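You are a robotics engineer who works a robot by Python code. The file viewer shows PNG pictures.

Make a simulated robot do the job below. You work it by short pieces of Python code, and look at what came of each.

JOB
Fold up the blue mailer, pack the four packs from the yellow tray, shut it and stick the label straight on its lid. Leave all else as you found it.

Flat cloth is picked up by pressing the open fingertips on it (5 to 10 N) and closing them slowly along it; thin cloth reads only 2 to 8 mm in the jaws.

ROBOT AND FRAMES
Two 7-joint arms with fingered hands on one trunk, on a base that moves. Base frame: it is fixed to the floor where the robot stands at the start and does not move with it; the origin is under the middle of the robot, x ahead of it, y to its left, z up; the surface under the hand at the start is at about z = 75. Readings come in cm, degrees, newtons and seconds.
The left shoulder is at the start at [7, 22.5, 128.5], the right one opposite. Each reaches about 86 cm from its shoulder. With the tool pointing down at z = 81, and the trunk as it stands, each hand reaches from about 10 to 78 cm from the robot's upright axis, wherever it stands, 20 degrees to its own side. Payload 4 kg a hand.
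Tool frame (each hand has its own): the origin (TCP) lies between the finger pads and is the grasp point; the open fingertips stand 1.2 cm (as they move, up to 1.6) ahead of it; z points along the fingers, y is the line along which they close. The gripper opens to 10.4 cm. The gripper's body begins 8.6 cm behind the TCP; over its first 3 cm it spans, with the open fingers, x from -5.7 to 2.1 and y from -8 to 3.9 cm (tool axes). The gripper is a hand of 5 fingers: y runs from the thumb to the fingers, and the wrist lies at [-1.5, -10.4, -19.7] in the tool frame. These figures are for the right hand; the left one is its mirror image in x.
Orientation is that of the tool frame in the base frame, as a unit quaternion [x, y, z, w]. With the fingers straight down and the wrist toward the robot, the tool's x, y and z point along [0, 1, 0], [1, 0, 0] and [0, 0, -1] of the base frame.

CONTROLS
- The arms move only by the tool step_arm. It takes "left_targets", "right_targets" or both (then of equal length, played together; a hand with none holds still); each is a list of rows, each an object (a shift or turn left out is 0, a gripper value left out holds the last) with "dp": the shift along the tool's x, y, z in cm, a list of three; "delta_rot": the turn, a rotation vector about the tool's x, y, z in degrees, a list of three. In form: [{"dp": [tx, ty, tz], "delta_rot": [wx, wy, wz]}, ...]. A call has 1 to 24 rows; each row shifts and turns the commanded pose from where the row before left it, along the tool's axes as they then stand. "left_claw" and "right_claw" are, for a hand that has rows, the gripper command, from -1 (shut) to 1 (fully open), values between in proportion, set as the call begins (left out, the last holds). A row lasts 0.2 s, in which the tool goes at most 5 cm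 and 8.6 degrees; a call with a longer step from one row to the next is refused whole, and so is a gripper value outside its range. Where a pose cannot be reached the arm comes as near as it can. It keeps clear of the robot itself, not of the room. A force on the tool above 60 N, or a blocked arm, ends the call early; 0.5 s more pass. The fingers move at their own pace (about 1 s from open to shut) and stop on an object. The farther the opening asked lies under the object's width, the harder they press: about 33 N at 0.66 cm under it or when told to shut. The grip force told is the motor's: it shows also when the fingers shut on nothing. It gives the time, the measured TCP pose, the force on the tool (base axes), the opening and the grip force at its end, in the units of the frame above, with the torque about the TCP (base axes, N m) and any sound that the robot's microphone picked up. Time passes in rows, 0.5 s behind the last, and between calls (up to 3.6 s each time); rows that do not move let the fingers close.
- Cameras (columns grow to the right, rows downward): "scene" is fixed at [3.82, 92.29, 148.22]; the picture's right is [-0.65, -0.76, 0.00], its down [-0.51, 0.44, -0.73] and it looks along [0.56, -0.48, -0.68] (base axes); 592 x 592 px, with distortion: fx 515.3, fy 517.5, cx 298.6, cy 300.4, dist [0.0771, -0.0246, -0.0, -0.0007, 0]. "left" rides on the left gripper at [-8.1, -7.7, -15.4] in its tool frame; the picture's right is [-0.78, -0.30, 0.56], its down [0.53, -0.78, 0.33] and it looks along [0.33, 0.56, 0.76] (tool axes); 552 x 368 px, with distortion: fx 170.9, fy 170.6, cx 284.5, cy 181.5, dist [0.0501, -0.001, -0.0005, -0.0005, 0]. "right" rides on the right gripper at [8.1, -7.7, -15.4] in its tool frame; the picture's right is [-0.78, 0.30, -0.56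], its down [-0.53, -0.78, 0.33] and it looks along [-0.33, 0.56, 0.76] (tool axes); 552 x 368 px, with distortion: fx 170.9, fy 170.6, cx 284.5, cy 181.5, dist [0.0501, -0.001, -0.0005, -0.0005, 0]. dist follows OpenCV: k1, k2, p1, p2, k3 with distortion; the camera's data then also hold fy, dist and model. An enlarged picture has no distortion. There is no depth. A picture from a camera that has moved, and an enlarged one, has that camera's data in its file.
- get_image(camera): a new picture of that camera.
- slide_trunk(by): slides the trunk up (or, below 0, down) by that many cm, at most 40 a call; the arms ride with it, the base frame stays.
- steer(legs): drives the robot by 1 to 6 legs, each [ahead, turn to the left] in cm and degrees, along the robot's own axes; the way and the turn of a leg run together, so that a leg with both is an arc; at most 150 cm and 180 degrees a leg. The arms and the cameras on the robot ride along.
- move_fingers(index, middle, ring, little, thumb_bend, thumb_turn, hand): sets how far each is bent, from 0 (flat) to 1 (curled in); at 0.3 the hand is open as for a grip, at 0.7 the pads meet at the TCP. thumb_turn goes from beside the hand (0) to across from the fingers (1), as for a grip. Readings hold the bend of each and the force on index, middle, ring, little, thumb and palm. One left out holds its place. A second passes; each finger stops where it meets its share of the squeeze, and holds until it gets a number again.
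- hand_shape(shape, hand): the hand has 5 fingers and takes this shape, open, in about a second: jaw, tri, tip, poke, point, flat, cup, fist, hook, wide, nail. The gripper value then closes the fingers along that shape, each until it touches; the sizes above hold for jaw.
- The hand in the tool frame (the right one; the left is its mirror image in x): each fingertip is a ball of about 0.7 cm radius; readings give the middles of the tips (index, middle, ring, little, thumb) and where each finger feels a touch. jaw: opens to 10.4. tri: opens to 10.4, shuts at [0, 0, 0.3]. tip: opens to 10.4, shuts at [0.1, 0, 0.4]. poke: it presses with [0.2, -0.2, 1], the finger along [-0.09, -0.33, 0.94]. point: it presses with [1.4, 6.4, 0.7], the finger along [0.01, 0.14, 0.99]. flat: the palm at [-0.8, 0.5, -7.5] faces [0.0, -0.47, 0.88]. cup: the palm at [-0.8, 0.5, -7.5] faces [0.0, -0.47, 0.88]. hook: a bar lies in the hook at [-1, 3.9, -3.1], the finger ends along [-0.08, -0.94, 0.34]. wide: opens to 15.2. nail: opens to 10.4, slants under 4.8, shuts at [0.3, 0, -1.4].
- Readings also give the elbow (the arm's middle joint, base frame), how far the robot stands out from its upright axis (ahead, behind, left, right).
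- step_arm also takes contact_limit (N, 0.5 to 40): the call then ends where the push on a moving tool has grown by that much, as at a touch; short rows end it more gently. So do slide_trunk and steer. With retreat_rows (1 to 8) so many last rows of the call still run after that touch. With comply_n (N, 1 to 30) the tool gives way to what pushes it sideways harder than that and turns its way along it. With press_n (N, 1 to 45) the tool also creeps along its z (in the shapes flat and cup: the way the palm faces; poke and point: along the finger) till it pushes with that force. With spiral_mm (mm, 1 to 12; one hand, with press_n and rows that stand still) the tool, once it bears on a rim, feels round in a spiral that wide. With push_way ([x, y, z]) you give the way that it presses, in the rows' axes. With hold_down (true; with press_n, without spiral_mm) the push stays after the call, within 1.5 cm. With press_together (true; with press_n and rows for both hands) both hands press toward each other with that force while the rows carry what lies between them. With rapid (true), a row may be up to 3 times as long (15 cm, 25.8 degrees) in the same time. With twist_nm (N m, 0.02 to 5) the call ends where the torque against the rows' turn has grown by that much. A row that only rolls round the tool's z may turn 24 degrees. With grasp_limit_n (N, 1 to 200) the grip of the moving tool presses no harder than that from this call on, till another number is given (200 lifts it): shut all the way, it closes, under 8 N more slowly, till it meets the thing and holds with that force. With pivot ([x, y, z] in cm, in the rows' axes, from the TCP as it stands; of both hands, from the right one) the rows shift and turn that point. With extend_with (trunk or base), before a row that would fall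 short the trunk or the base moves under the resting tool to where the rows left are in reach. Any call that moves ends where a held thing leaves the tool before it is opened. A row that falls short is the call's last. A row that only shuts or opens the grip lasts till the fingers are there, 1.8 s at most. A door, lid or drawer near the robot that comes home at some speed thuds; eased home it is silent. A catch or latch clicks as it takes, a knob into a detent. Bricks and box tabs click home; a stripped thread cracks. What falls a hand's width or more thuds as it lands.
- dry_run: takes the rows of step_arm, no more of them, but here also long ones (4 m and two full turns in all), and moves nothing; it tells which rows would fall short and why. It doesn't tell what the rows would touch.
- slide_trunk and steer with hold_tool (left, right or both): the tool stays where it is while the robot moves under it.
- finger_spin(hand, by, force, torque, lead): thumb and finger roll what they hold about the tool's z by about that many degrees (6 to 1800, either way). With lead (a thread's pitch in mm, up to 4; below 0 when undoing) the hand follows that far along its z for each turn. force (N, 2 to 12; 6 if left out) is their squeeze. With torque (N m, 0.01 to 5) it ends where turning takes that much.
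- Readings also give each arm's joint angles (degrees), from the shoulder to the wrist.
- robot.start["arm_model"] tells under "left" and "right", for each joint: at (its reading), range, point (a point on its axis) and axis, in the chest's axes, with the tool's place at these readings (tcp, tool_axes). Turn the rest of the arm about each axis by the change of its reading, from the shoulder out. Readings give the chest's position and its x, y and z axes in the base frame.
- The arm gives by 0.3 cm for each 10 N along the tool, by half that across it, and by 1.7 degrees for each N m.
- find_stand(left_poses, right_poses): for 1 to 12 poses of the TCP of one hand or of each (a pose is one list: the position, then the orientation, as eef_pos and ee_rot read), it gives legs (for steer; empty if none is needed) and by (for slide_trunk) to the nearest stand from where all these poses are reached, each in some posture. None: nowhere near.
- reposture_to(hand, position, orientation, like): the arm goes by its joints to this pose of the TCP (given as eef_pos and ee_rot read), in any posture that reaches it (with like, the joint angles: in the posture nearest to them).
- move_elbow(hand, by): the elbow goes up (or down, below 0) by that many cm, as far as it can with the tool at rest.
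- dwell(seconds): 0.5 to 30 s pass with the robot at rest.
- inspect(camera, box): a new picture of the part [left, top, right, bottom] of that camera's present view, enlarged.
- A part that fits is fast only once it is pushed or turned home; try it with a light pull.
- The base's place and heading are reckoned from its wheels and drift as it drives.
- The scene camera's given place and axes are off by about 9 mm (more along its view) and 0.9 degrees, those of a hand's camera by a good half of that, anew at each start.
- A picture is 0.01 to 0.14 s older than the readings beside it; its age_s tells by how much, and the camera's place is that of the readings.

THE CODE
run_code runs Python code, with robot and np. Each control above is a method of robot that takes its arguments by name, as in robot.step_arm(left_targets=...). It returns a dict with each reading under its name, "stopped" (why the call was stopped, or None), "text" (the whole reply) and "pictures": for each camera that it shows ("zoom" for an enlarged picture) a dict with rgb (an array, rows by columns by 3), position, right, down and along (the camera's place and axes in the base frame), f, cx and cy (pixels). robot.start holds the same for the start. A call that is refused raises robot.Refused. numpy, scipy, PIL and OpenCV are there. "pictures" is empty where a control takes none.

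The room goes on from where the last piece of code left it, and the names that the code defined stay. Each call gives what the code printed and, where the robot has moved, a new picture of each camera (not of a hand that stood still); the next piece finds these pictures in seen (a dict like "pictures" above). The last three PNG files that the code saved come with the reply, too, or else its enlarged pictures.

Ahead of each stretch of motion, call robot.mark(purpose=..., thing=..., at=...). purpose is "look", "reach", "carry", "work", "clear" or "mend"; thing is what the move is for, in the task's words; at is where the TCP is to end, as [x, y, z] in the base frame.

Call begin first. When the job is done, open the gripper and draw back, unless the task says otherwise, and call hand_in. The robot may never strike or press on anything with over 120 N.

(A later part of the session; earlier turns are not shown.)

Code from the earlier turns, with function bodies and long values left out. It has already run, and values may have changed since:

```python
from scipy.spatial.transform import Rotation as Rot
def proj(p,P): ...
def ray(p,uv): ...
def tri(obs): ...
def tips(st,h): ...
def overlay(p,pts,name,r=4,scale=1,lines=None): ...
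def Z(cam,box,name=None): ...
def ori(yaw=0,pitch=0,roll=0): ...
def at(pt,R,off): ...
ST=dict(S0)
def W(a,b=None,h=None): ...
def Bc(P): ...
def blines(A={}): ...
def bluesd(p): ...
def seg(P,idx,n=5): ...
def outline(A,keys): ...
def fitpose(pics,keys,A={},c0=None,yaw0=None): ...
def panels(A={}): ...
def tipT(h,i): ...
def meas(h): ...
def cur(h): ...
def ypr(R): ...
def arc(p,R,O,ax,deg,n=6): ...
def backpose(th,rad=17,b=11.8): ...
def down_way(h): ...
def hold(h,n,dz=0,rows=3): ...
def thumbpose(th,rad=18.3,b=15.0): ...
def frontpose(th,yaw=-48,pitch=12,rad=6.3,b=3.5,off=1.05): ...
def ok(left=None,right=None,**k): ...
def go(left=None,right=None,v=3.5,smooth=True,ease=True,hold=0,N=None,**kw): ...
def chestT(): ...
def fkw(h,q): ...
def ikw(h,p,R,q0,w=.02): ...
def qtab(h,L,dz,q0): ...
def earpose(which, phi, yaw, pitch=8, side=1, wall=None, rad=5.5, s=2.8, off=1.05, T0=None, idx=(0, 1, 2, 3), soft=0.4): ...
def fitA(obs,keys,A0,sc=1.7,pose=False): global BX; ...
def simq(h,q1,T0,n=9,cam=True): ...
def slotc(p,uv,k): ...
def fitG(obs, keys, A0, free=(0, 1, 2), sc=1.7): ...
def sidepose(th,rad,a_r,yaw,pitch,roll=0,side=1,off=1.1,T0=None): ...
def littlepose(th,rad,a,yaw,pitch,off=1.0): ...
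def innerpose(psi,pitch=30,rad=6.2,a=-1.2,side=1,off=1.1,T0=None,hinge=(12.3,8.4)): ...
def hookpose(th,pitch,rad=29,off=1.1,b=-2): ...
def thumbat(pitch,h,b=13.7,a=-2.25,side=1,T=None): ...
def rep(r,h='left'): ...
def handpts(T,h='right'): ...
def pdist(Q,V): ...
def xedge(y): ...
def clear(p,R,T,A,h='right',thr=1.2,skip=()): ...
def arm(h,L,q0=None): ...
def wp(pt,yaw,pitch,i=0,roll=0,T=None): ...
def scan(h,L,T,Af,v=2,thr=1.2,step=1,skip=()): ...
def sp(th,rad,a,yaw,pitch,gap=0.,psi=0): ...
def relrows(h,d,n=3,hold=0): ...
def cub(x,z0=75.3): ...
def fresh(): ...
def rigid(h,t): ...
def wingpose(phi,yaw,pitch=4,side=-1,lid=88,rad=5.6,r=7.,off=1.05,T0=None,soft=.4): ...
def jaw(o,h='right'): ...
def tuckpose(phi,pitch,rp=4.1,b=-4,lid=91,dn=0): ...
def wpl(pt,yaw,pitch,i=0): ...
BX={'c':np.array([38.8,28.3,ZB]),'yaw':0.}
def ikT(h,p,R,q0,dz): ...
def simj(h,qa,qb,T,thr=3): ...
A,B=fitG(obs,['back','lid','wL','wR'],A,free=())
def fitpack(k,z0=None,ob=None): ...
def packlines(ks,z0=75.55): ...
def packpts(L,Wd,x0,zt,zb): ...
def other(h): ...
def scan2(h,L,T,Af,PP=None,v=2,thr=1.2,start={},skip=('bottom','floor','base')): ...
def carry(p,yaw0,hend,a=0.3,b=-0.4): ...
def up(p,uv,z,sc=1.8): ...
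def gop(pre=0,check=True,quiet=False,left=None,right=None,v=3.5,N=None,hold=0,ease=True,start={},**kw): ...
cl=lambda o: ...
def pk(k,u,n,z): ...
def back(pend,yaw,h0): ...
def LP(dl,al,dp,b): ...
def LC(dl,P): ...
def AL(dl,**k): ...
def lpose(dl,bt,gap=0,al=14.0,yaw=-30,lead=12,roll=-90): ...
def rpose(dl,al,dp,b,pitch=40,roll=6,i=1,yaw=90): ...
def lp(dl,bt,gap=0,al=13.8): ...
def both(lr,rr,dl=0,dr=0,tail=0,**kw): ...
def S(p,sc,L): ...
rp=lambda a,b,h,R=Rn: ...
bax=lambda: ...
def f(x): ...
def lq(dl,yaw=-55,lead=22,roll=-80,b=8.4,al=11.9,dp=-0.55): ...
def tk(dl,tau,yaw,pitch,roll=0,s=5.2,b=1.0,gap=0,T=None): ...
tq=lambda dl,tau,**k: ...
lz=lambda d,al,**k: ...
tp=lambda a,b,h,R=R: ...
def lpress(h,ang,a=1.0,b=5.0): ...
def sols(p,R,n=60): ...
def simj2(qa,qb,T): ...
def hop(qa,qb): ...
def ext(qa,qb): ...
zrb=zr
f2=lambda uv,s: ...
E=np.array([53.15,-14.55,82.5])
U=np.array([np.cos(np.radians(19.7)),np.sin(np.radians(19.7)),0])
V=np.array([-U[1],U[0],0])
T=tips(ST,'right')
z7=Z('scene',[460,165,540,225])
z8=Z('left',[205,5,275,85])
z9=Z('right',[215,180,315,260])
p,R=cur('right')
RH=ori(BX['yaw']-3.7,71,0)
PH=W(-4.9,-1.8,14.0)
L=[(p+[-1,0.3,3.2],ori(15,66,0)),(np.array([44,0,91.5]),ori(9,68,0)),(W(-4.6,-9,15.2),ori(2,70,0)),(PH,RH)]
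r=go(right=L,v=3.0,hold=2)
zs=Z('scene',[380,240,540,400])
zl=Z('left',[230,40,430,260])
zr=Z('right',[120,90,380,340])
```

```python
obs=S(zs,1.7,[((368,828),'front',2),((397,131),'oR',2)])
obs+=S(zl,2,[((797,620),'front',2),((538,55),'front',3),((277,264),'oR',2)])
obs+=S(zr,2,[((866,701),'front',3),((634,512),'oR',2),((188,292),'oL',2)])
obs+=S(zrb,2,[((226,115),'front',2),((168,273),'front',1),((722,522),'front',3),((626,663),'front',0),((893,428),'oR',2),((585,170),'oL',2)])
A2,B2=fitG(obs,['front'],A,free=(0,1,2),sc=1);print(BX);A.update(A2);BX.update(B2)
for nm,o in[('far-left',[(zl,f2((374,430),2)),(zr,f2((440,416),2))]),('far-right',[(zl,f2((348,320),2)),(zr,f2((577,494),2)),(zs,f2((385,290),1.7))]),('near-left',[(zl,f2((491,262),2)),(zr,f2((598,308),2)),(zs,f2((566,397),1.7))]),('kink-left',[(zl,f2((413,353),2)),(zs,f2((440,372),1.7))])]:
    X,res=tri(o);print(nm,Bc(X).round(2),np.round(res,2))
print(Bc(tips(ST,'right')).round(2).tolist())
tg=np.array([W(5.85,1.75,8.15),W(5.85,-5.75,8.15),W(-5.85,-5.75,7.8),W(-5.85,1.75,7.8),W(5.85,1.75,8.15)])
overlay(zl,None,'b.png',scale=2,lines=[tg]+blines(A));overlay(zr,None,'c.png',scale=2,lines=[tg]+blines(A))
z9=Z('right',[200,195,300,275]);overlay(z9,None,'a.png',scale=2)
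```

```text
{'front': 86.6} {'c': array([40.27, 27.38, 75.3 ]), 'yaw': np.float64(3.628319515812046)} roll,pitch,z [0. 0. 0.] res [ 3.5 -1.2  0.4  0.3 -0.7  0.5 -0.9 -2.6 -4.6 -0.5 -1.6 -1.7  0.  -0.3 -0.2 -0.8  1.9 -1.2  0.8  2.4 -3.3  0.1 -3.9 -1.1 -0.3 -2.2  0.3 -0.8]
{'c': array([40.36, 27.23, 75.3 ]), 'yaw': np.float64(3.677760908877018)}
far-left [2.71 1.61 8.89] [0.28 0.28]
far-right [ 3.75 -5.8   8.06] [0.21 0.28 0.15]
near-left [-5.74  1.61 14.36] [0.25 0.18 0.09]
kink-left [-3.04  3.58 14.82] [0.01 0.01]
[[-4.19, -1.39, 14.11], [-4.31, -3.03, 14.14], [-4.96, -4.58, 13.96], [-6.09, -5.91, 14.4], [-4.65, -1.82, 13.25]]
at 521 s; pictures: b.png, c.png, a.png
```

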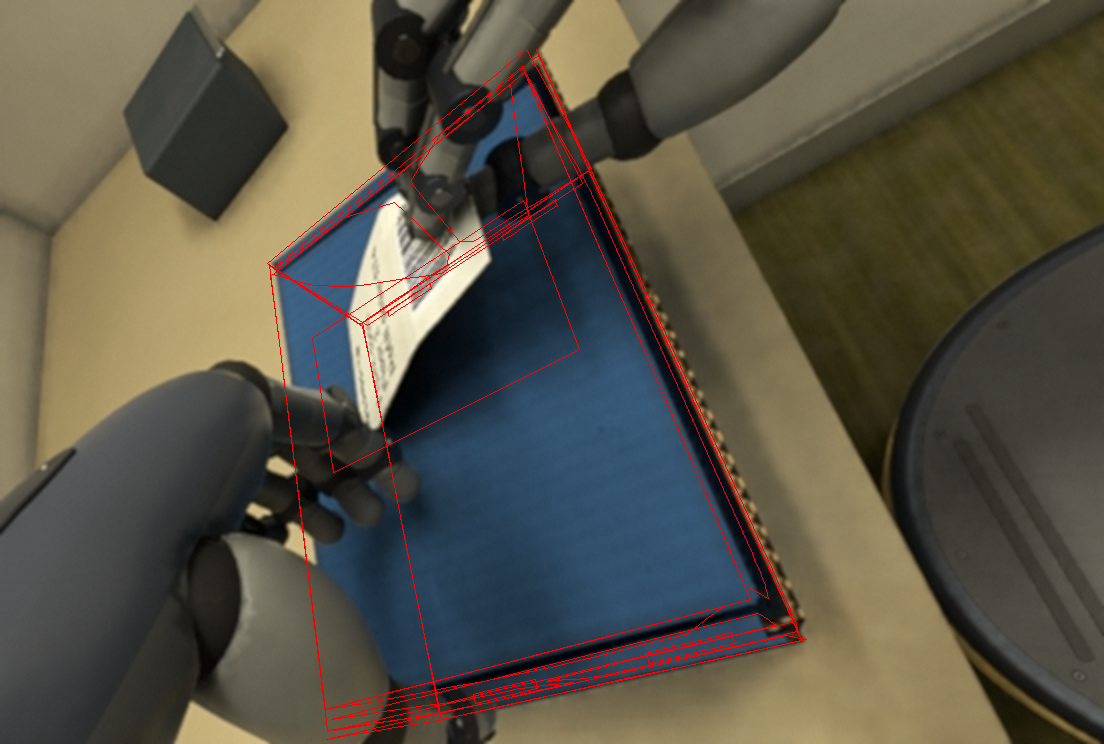

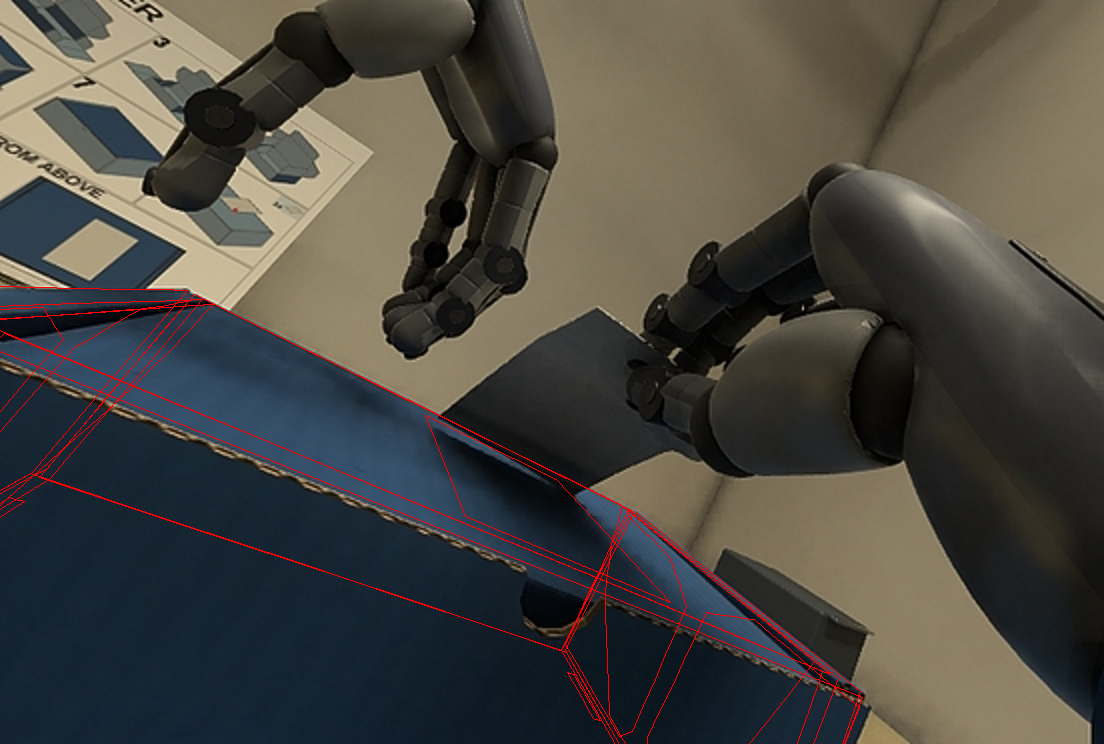

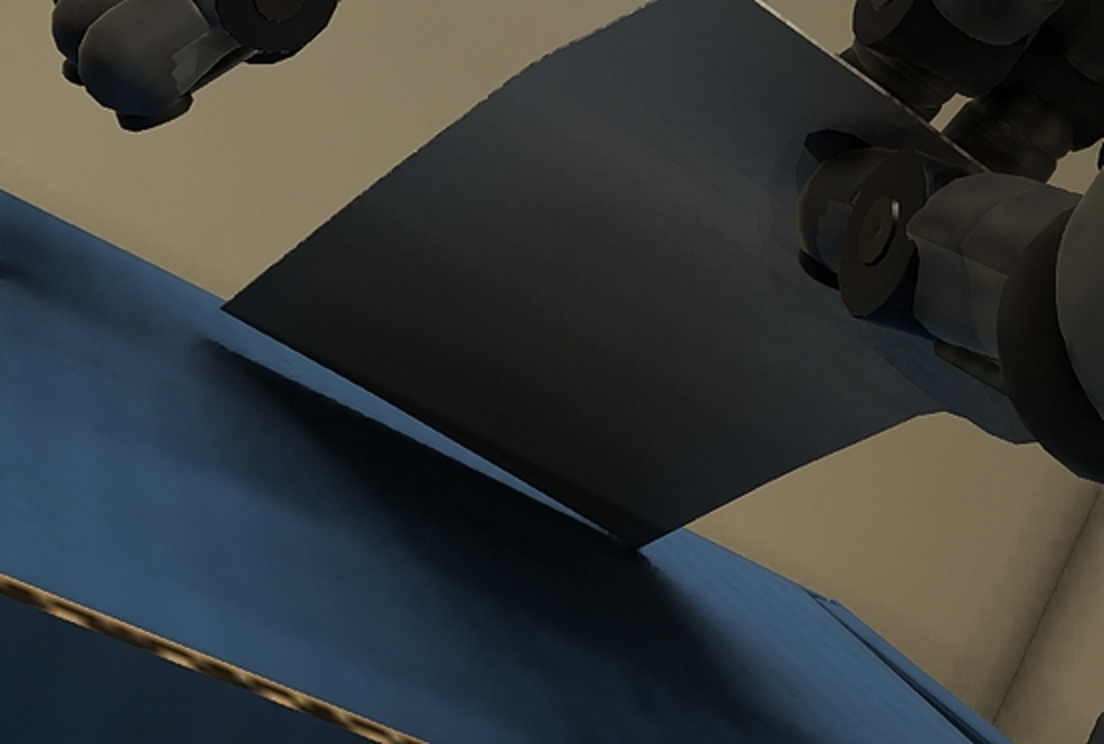

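```python
p,R=cur('right')
r=go(right=[(p+[0,0,1.6],R)],N=4,hold=3,contact_limit=3)
print(r['stopped'],ST['right_finger forces'],Bc(meas('right')[0]))
zs=Z('scene',[400,255,520,375]);overlay(zs,None,'a.png',scale=1.7)
zl=Z('left',[255,70,375,190]);overlay(zl,None,'b.png',scale=2)
zr=Z('right',[200,185,310,275]);overlay(zr,None,'c.png',scale=2)
```

```text
* left_mean force [0.04, -0.23, 0.2]
  * right_mean force [0.03, 0.0, -0.24]
  * right_touch [[0.61, 0.01, 0.32], [-1.17, -0.05, 0.24], None, None, [-0.03, 0.01, 0.28]]
l p [40.29, 36.12, 86.9] F [0.0, 0.1, -0.4] M [-0.01, -0.01, 0.02] w 6.64 ff [0.1, 0.0, 0.0, 0.0, 0.0, 0.1] el [16.9, 66.83, 101.26]
r p [35.54, 25.16, 90.75] F [0.2, 0.3, 0.5] M [0.06, -0.01, 0.0] w 0.0 ff [4.7, 2.7, 0.0, 0.0, 6.9, 0.0] el [-12.69, 12.45, 99.97]
None [4.7, 2.7, 0.0, 0.0, 6.9, 0.0] [-4.86 -1.92 15.45]
at 523 s; pictures: scene, right, a.png, b.png, c.png
```

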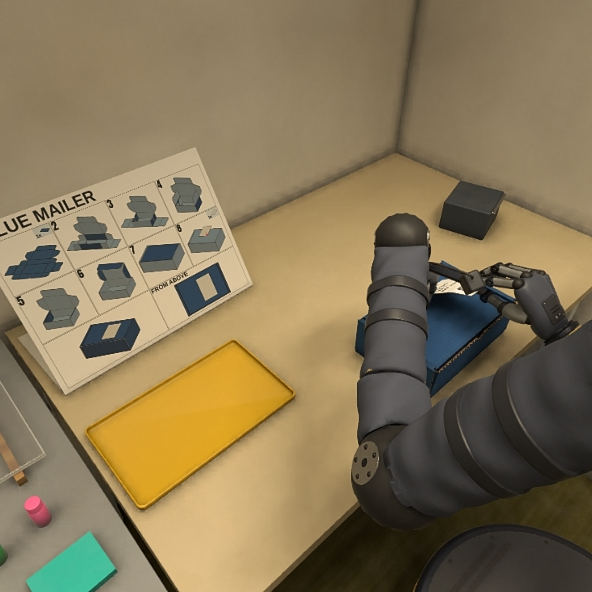

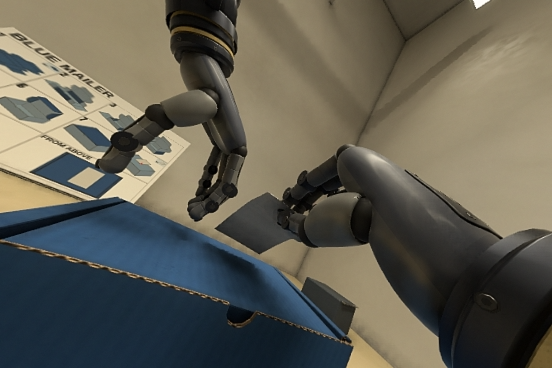

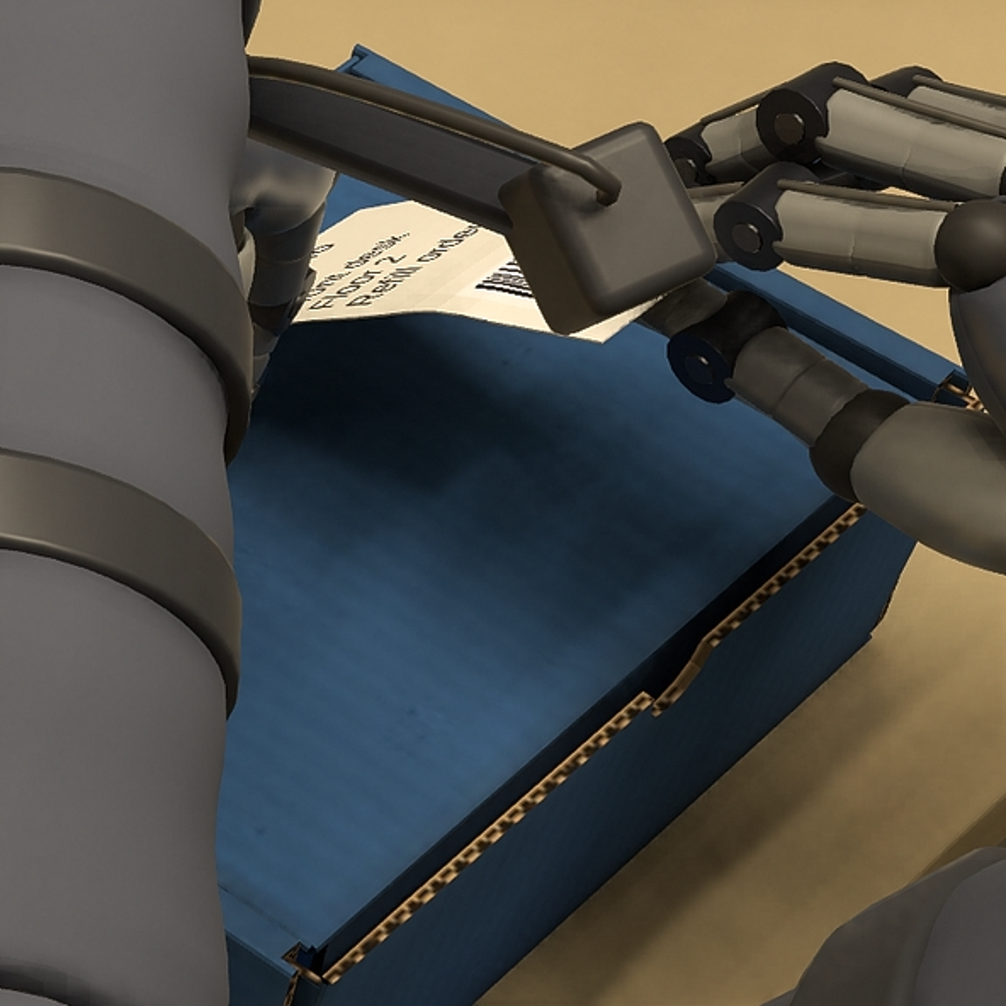

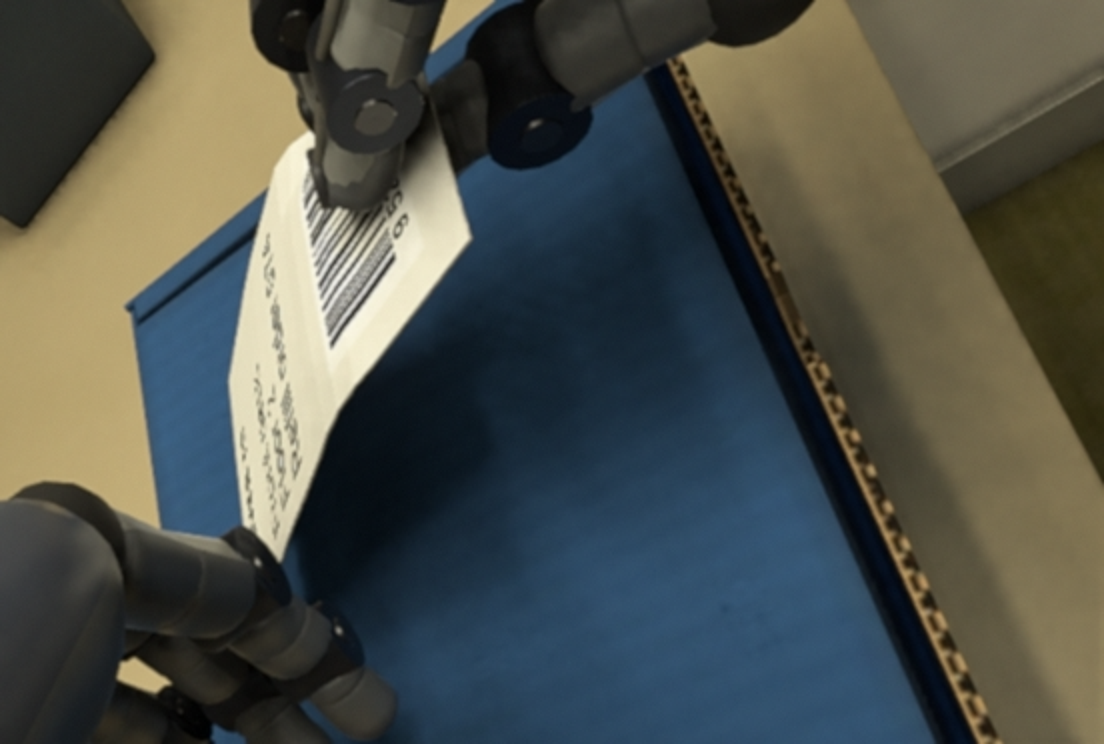

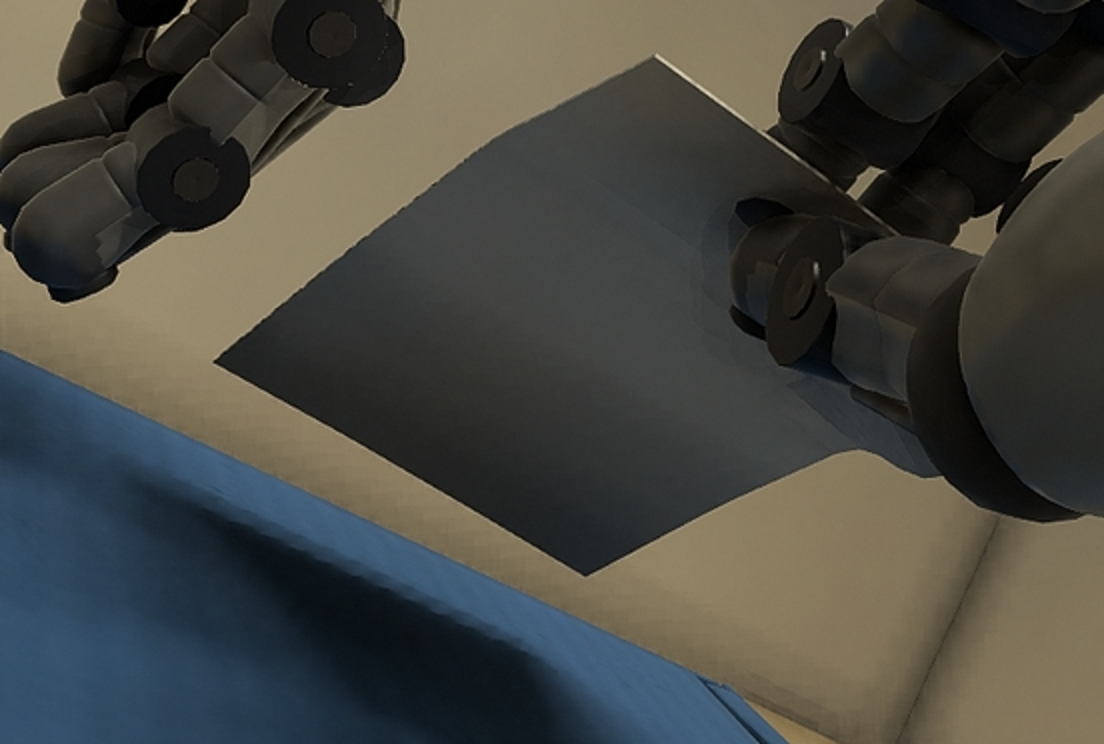

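```python
FR,res=tri([(zl,f2((229,378),2)),(zr,f2((586,576),2)),(zs,f2((361,209),1.7))]);print('FR',Bc(FR).round(2),np.round(res,2))
NL,res=tri([(zl,f2((472,238),2)),(zr,f2((656,54),2)),(zs,f2((602,342),1.7))]);print('NL',Bc(NL).round(2),np.round(res,2))
KL,res=tri([(zl,f2((338,413),2)),(zr,f2((495,138),2)),(zs,f2((432,311),1.7))]);print('KL',Bc(KL).round(2),np.round(res,2))
o=np.array(zr['position']);d=ray(zr,f2((214,362),2))[0]
for t in np.arange(22,29,1.):
    X=o+t*d;print(t,Bc(X).round(2),'width',np.linalg.norm(X-FR).round(2),'len',(np.linalg.norm(X-KL)+np.linalg.norm(KL-NL)).round(2),((proj(zl,X)+.5)*2-.5).round())
```

```text
FR [ 3.71 -5.87  9.46] [0.17 0.08 0.13]
NL [-5.76  1.59 15.97] [0.21 0.14 0.1 ]
KL [-2.2   1.63 14.56] [0.23 0.17 0.11]
22.0 [ 0.71  2.36 10.34] width 8.81 len 9.01 [[352. 592.]]
23.0 [ 1.68  2.15 10.22] width 8.31 len 9.67 [[318. 604.]]
24.0 [ 2.65  1.93 10.1 ] width 7.91 len 10.42 [[285. 616.]]
25.0 [3.62 1.72 9.98] width 7.61 len 11.23 [[255. 627.]]
26.0 [4.59 1.5  9.86] width 7.44 len 12.09 [[226. 638.]]
27.0 [5.56 1.29 9.74] width 7.4 len 12.97 [[198. 648.]]
28.0 [6.52 1.07 9.62] width 7.5 len 13.87 [[172. 657.]]
at 523 s; pictures: none, as the robot has not moved
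```

```python
TRc=np.array(ST['right_fingertips'])
p,R=cur('right');b0=Bc(p)[1]+0.1;print(Bc(p))
yw=BX['yaw']-3.7
L=[(W(-3.1,b0,14.9),ori(yw,71,0)),(W(-2.85,b0,13.9),ori(yw,71,0)),(W(-3.7,b0,12.35),ori(yw,66,0)),(W(-4.25,b0,10.9),ori(yw,60,0))]
Ac=AL(-1.5,tuck=90);print([clear(*x,TRc,Ac,'right',1.5) for x in L]);arm('right',L)
scan2('right',L,TRc,Ac,thr=0.5,v=1)
robot.mark(purpose='carry',thing='label',at=[float(x) for x in L[-1][0]])
r=go(right=L,v=1.2,hold=2,contact_limit=3)
print(r['stopped'],ST['right_finger forces'],Bc(meas('right')[0]))
tg=np.array([W(5.85,1.75,8.17),W(5.85,-5.75,8.17),W(-5.85,-5.75,7.85),W(-5.85,1.75,7.85),W(5.85,1.75,8.17)])
zs=Z('scene',[400,255,520,375]);overlay(zs,None,'a.png',scale=1.7,lines=[tg])
zl=Z('left',[255,80,375,200]);overlay(zl,None,'b.png',scale=2,lines=[tg])
zr=Z('right',[190,165,320,275]);overlay(zr,None,'c.png',scale=2,lines=[tg])
```

```text
[-4.86 -1.9  15.48]
[{}, {}, {}, {'front': ('th', 0.8), 'lid': ('th', 1.1), 'tuck': ('th', 1.1)}]
  q [-30  -4 -19  97  17  44 -30] e 0.0 el [-11.  13.  99.] wr [15. 24. 87.]
  q [-29  -4 -19  94  17  45 -29] e 0.0 el [-10.  13.  99.] wr [16. 24. 86.]
  q [-31  -5 -18  96  18  41 -30] e 0.0 el [-12.  14. 100.] wr [14. 24. 86.]
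  q [-33  -7 -17  98  19  34 -32] e 0.0 el [-13.  14. 100.] wr [14. 24. 87.]
  * left_mean force [0.37, -0.33, 0.34]
  * right_mean force [0.26, -0.07, 0.09]
  * right_touch [[0.54, 0.06, 0.29], [-1.07, 0.0, 0.27], None, None, [0.06, 0.0, 0.32]]
l p [40.29, 36.11, 86.92] F [0.1, -0.1, 0.0] M [-0.02, 0.01, -0.01] w 6.64 ff [0.0, 0.1, 0.0, 0.0, 0.0, 0.1] el [17.1, 66.9, 101.3]
r p [36.09, 25.33, 86.13] F [0.3, 0.0, -0.9] M [0.0, 0.01, -0.03] w 0.0 ff [4.4, 2.7, 0.0, 0.0, 7.1, 0.1] el [-12.05, 11.52, 99.55]
None [4.4, 2.7, 0.0, 0.0, 7.1, 0.1] [-4.3  -1.78 10.83]
at 526 s; pictures: scene, right, a.png, b.png, c.png
```

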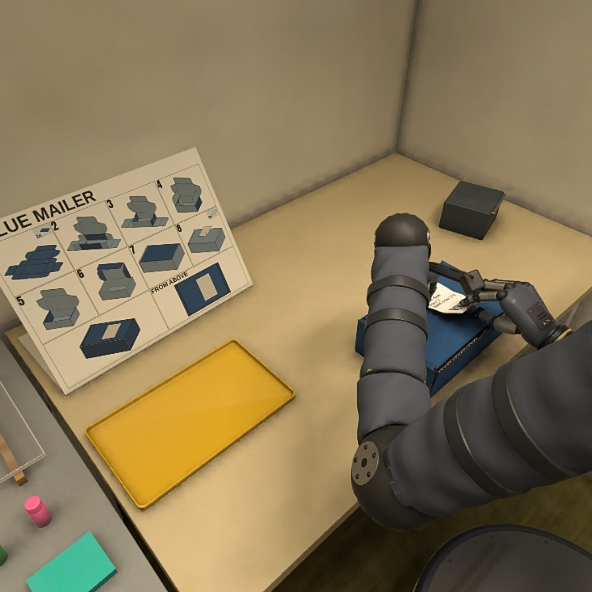

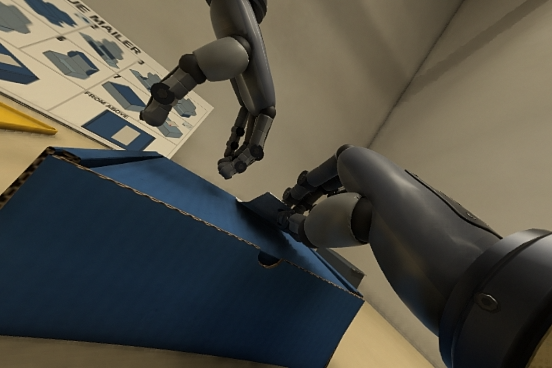

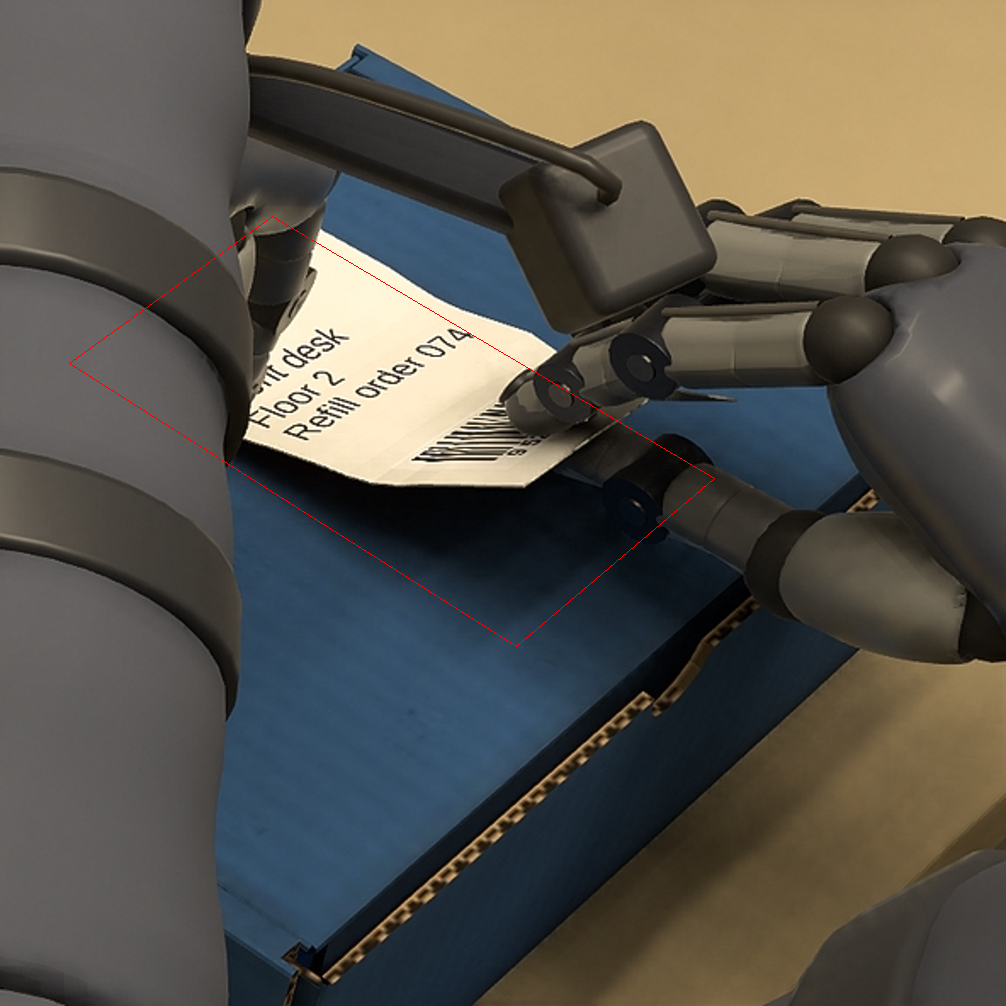

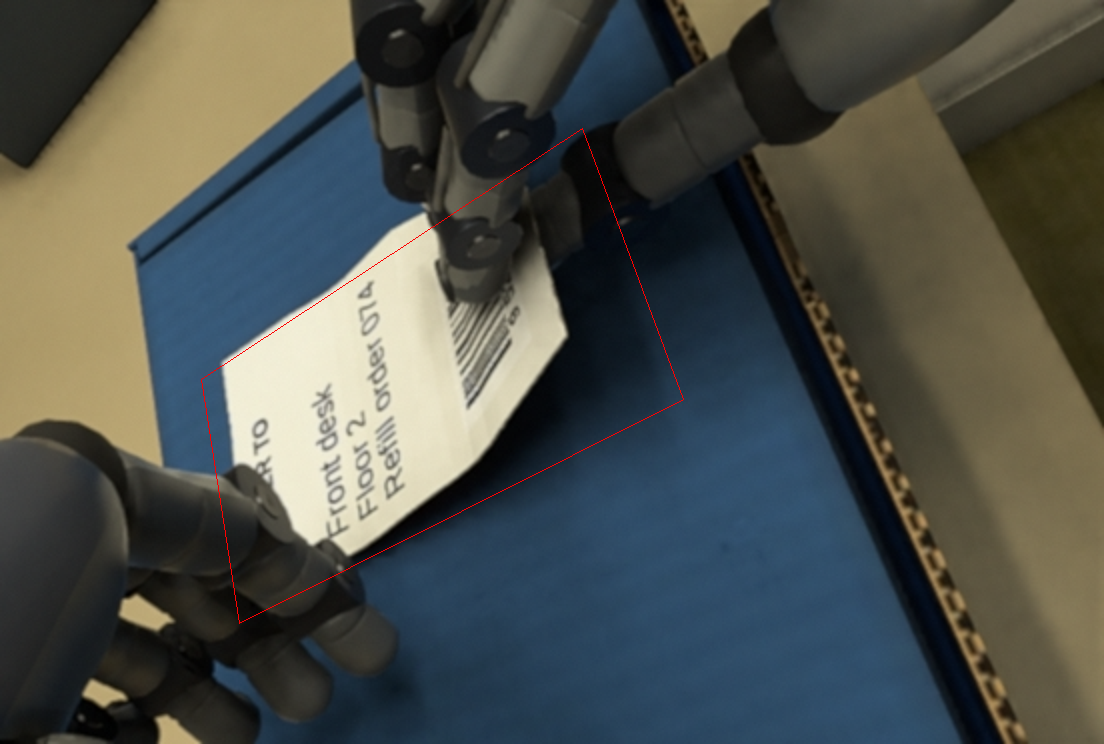

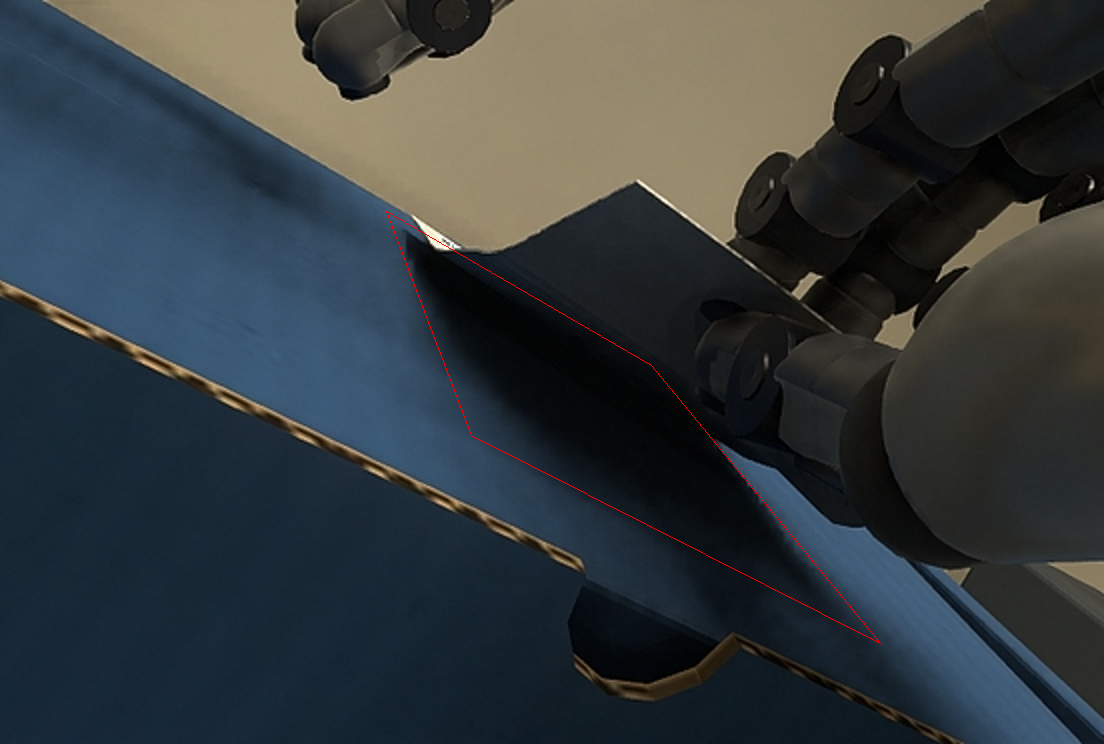

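```python
def ub(p,uv,h,sc): return Bc(up(p,uv,75.3+h,sc))
def ang(P): d=P[-1]-P[0];return np.degrees(np.arctan2(d[1],d[0]))
za=Z('left',[262,125,302,175]);overlay(za,None,'a.png',scale=2)
e=ub(zl,[(222,362),(236,463)],8.2,2);print('far edge',e.round(2),ang(e)-90)
e=ub(zl,[(330,292),(222,362)],8.2,2);print('right edge',e.round(2),ang(e))
e=ub(zl,[(138,266),(160,460)],8.25,2);print('lid hinge edge',e.round(2),ang(e)-90)
e=ub(zl,[(360,92),(140,264)],8.2,2);print('lid right edge',e.round(2),ang(e))
for nm,o in[('KL',[(zl,f2((478,461),2)),(zs,f2((370,485),1.7)),(zr,f2((497,252),2))]),('NL',[(zl,f2((567,336),2)),(zs,f2((526,487),1.7)),(zr,f2((638,181),2))])]:
    X,res=tri(o);print(nm,Bc(X).round(2),np.round(res,2))
print(ub(zs,[(322,231),(385,266)],8.2,1.7).round(2))
o=np.array(zr['position']);d=ray(zr,f2((412,215),2))[0]
for t in(24,25,26,27,28): print(Bc(o+t*d).round(2))
```

```text
far edge [[ 5.03 -5.83  8.2 ]
 [ 5.12 -2.59  8.2 ]] -1.5345153905164608
right edge [[ 1.25 -5.69  8.2 ]
 [ 5.03 -5.83  8.2 ]] -2.2152144508903335
lid hinge edge [[  7.55 -11.04   8.25]
 [  7.68  -4.07   8.25]] -1.0682109854677577
lid right edge [[ -0.97 -11.01   8.2 ]
 [  7.51 -11.12   8.2 ]] -0.7625773653220796
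KL [-1.87  1.65  9.51] [0.16 0.13 0.08]
NL [-5.09  1.6  11.66] [0.17 0.08 0.13]
[[ 4.74 -6.11  8.2 ]
 [ 3.02 -6.12  8.2 ]]
[3.02 1.9  8.74]
[3.99 1.67 8.62]
[4.95 1.45 8.5 ]
[5.92 1.22 8.38]
[6.88 1.   8.26]
at 526 s; pictures: a.png
```

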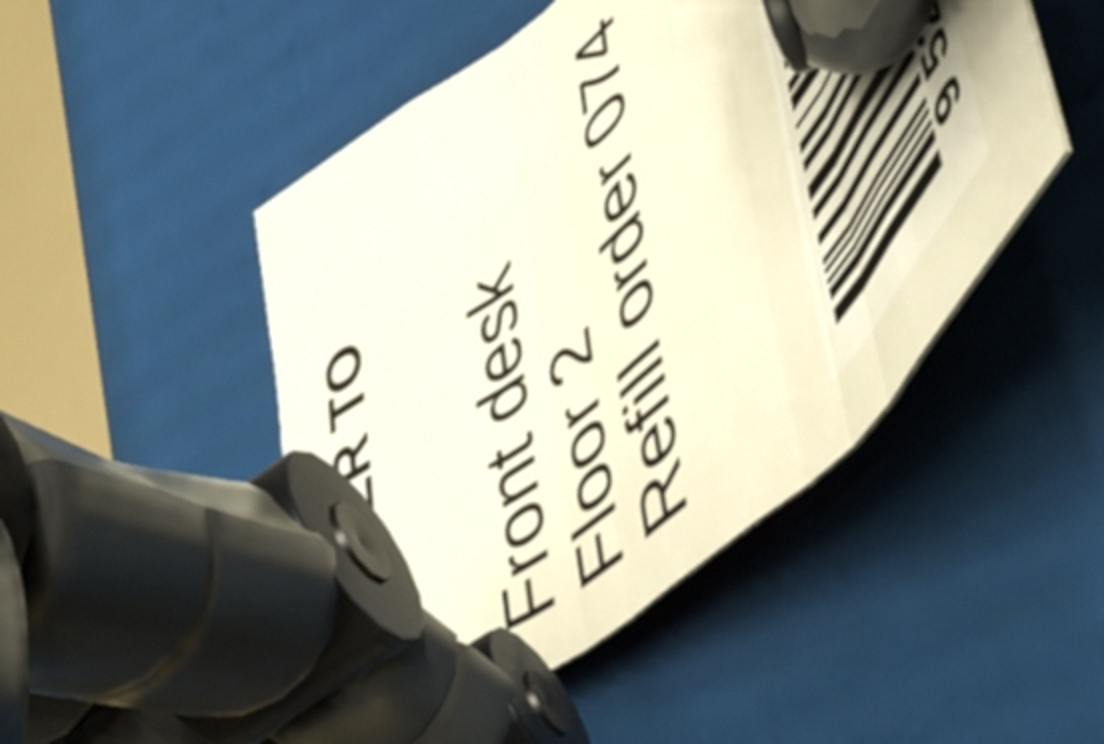

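```python
pm,Rm_=meas('left');TL2=np.array(ST['left_fingertips'])
RP=Rot.from_rotvec(np.radians(5)*bax()).as_matrix()@Rm_
lpp=lambda a,b,h,R=RP:(at(W(a,b,h),R,TL2[0]),R)
L=[lpp(2.2,0.0,10.9),lpp(2.6,-2.2,10.0),lpp(2.6,-2.3,9.05)]
print(Bc(L[-1][0]+TL2@RP.T).round(2).tolist());scan2('left',L,TL2,Ac,thr=0.3,v=1.5);arm('left',L)
robot.mark(purpose='work',thing='label',at=[float(x) for x in L[-1][0]])
r=go(left=L,v=1.8)
r=hold('left',7,dz=-0.2,rows=5)
print(r.get('left_touch'),Bc(tips(ST,'left')).round(2).tolist())
zs=Z('scene',[400,255,520,375]);overlay(zs,None,'a.png',scale=1.7,lines=[tg])
zl=Z('left',[240,90,400,250]);overlay(zl,None,'b.png',scale=2,lines=[tg])
zr=Z('right',[190,165,320,275]);overlay(zr,None,'c.png',scale=2,lines=[tg])
```

```text
[[2.6, -2.3, 9.05], [4.26, -1.99, 9.11], [5.93, -1.69, 9.31], [7.52, -1.84, 10.53], [1.67, 5.49, 9.85]]
8 / 8 [2.4 1.6 9.8] {'lid': ('f0', 0.1)}
  q [ 32  13 -49  92  47 -76 -27] e 0.0 el [ 20.  62. 102.] wr [ 42.  40. 108.]
  q [ 32   9 -50  88  45 -74 -27] e 0.0 el [ 21.  60. 102.] wr [ 42.  38. 107.]
  q [ 32   9 -50  87  45 -73 -28] e 0.0 el [ 21.  60. 102.] wr [ 42.  38. 106.]
  * right_touch [[0.57, 0.01, 0.22], [-1.07, -0.13, 0.33], None, None, [-0.04, 0.02, 0.28]]
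l p [42.59, 28.99, 85.14] F [-0.4, 0.1, -0.4] M [-0.01, -0.02, -0.03] w 6.64 ff [0.0, 0.0, 0.1, 0.1, 0.0, 0.0] el [20.76, 59.93, 101.67]
r p [36.12, 25.37, 86.14] F [0.4, 0.7, 0.2] M [0.02, -0.02, 0.03] w 0.0 ff [4.4, 2.8, 0.0, 0.0, 7.0, 0.0] el [-12.05, 11.73, 99.52]
  * left_mean force [-0.1, 0.32, 7.42]
  * left_still pressing with 7
  * left_touch [None, [1.46, 3.7, 1.09], None, None, None]
  * right_mean force [0.76, 0.18, -0.37]
  * right_touch [[0.59, 0.03, 0.27], [-1.15, -0.02, 0.32], None, None, [0.04, -0.09, 0.22]]
l p [42.62, 28.97, 84.73] F [-0.3, 0.3, 8.2] M [-0.22, -0.16, -0.02] w 6.53 ff [0.0, 8.0, 0.1, 0.0, 0.0, 0.0] el [20.61, 60.04, 101.39]
r p [36.12, 25.29, 86.2] F [0.8, -0.2, -0.4] M [0.0, -0.02, 0.02] w 0.0 ff [3.7, 3.6, 0.1, 0.0, 7.1, 0.0] el [-11.76, 11.5, 99.55]
[None, [1.46, 3.7, 1.09], None, None, None] [[2.54, -2.51, 8.69], [4.25, -2.01, 8.82], [5.94, -1.82, 9.02], [7.53, -1.96, 10.24], [1.68, 5.36, 9.45]]
at 530 s; pictures: scene, left, a.png, b.png, c.png
```

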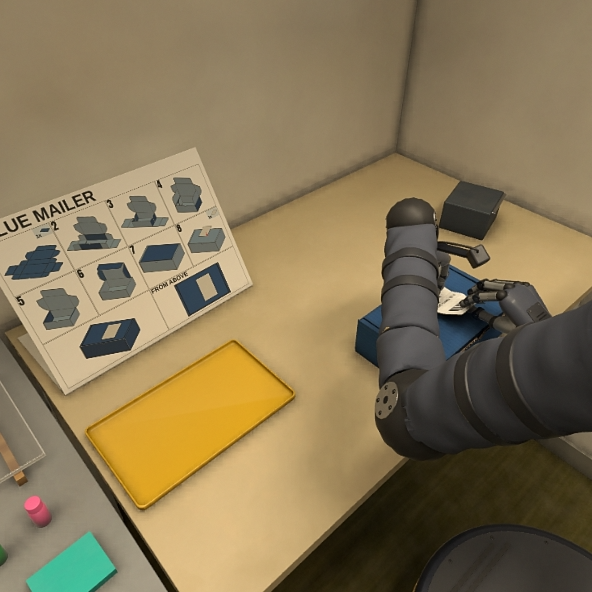

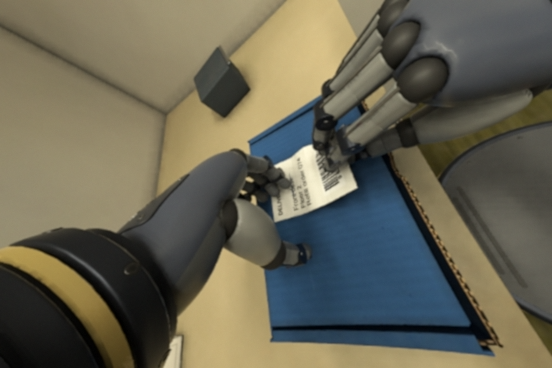

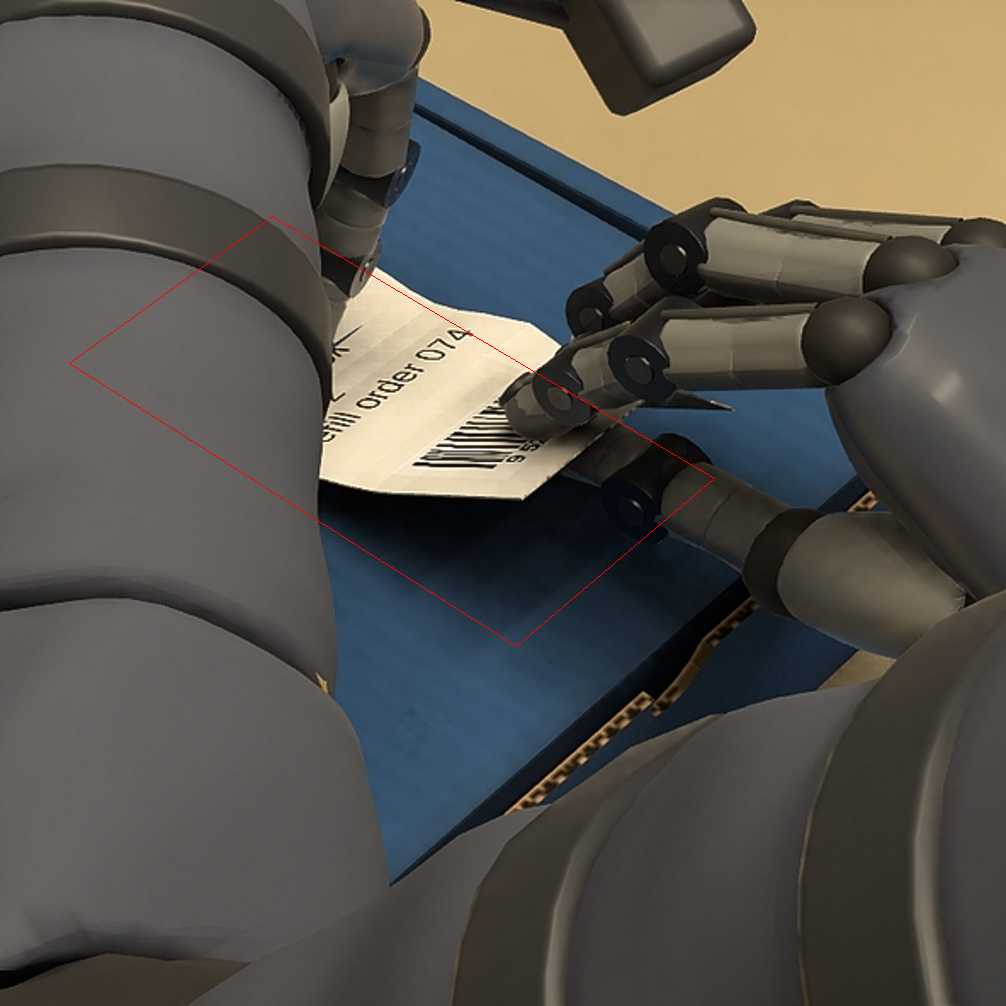

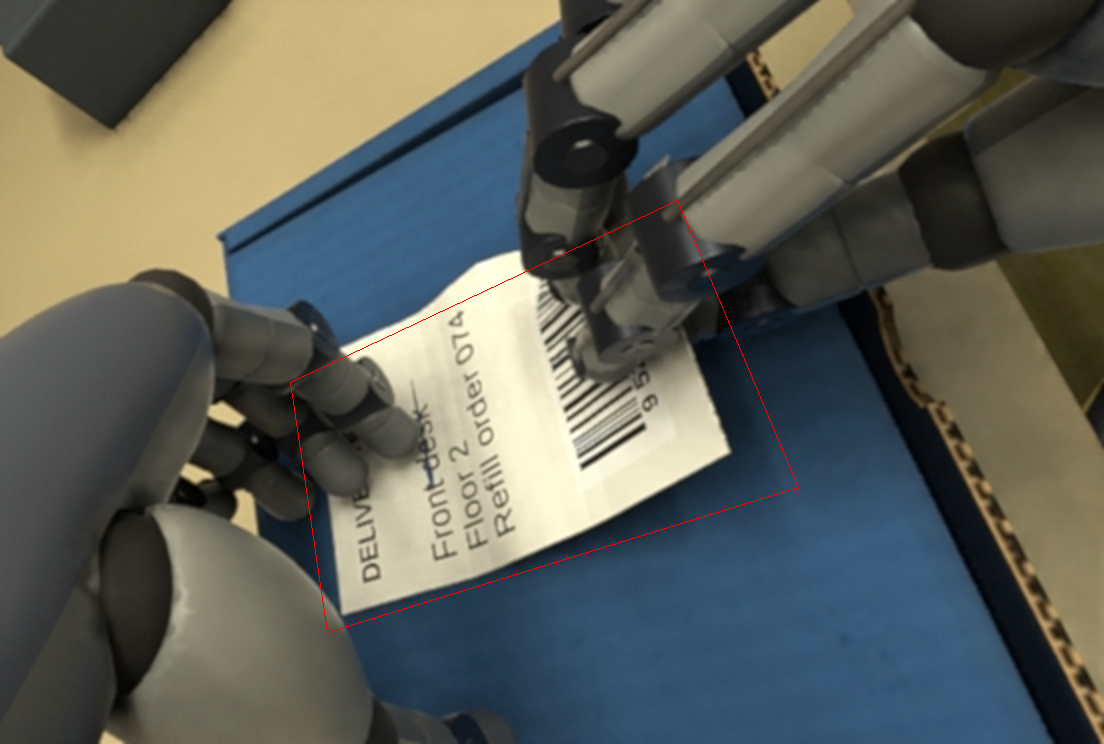

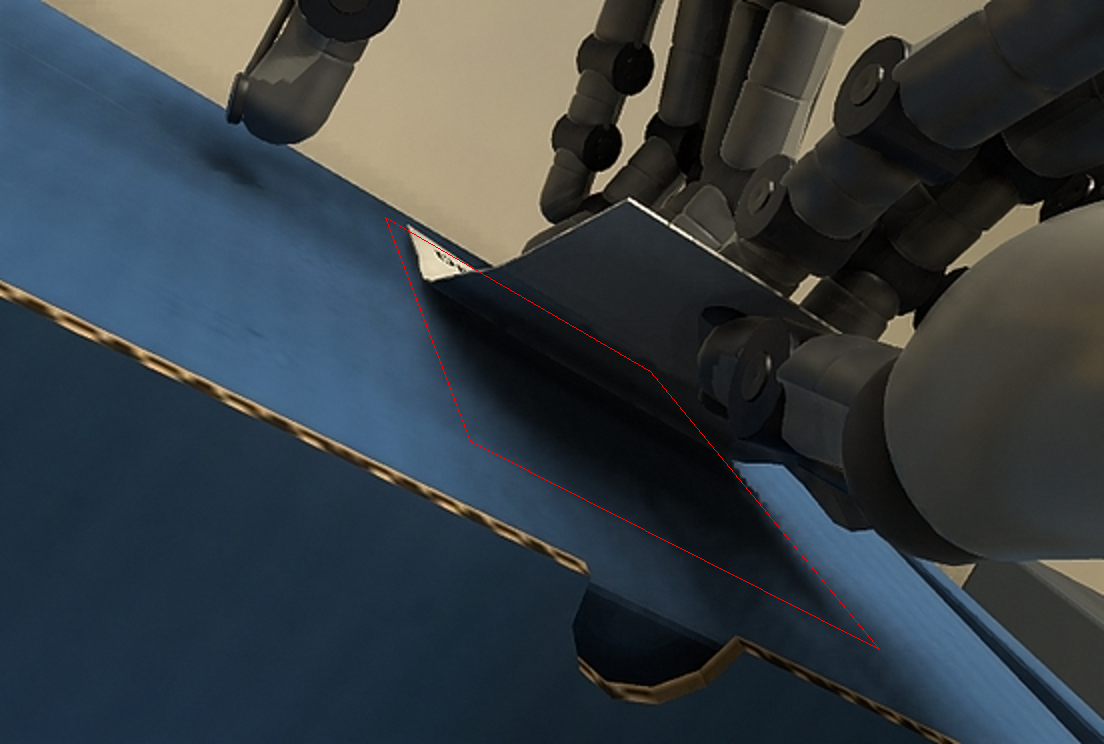

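```python
p,R=cur('right');dW=lambda a,b,h:W(a,b,h)-W(0,0,0)
L=[(p+dW(-1.5,0,0.35),R),(p+dW(-4.2,0,0.9),R)]
print([clear(*x,jaw(1.4),Ac,'right',1.0) for x in [(p,R)]+L])
robot.mark(purpose='clear',thing='label',at=[float(x) for x in L[-1][0]])
r=gop(pre=1,right=L,v=0.9,hold=2,right_claw=cl(1.4))
print(r['stopped'],ST['right_finger forces'],Bc(tips(ST,'right')).round(2).tolist())
zs=Z('scene',[400,255,520,375]);overlay(zs,None,'a.png',scale=1.7,lines=[tg])
zl=Z('left',[240,90,400,250]);overlay(zl,None,'b.png',scale=2,lines=[tg])
zr=Z('right',[170,160,310,275]);overlay(zr,None,'c.png',scale=2)
```

```text
[{'front': ('th', 0.1), 'lid': ('th', 0.5), 'tuck': ('th', 0.5)}, {'front': ('th', 0.6), 'lid': ('th', 0.9), 'tuck': ('th', 0.9)}, {}]
  * left_mean force [-1.05, -2.58, 6.27]
  * left_still pressing with 7
  * left_touch [None, [1.54, 3.85, 1.19], None, None, None]
  * right_mean force [-0.02, 0.03, -0.24]
  * right_touch [None, None, None, None, [-0.01, -0.79, 0.24]]
l p [42.57, 28.78, 84.82] F [-0.6, -2.7, 5.6] M [-0.23, -0.13, -0.1] w 6.6 ff [0.1, 6.2, 0.0, 0.0, 0.0, 0.1] el [20.65, 60.26, 101.24]
r p [31.92, 25.09, 87.07] F [-0.8, 1.0, 0.2] M [0.01, -0.03, -0.01] w 1.46 ff [0.1, 0.0, 0.0, 0.0, 0.5, 0.1] el [-15.17, 10.61, 101.19]
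None [0.1, 0.0, 0.0, 0.0, 0.5, 0.1] [[-7.45, -1.18, 12.79], [-7.49, -3.02, 12.82], [-7.94, -4.58, 13.05], [-8.94, -5.99, 13.79], [-8.98, -1.74, 10.24]]
at 533 s; pictures: scene, right, a.png, b.png, c.png
```

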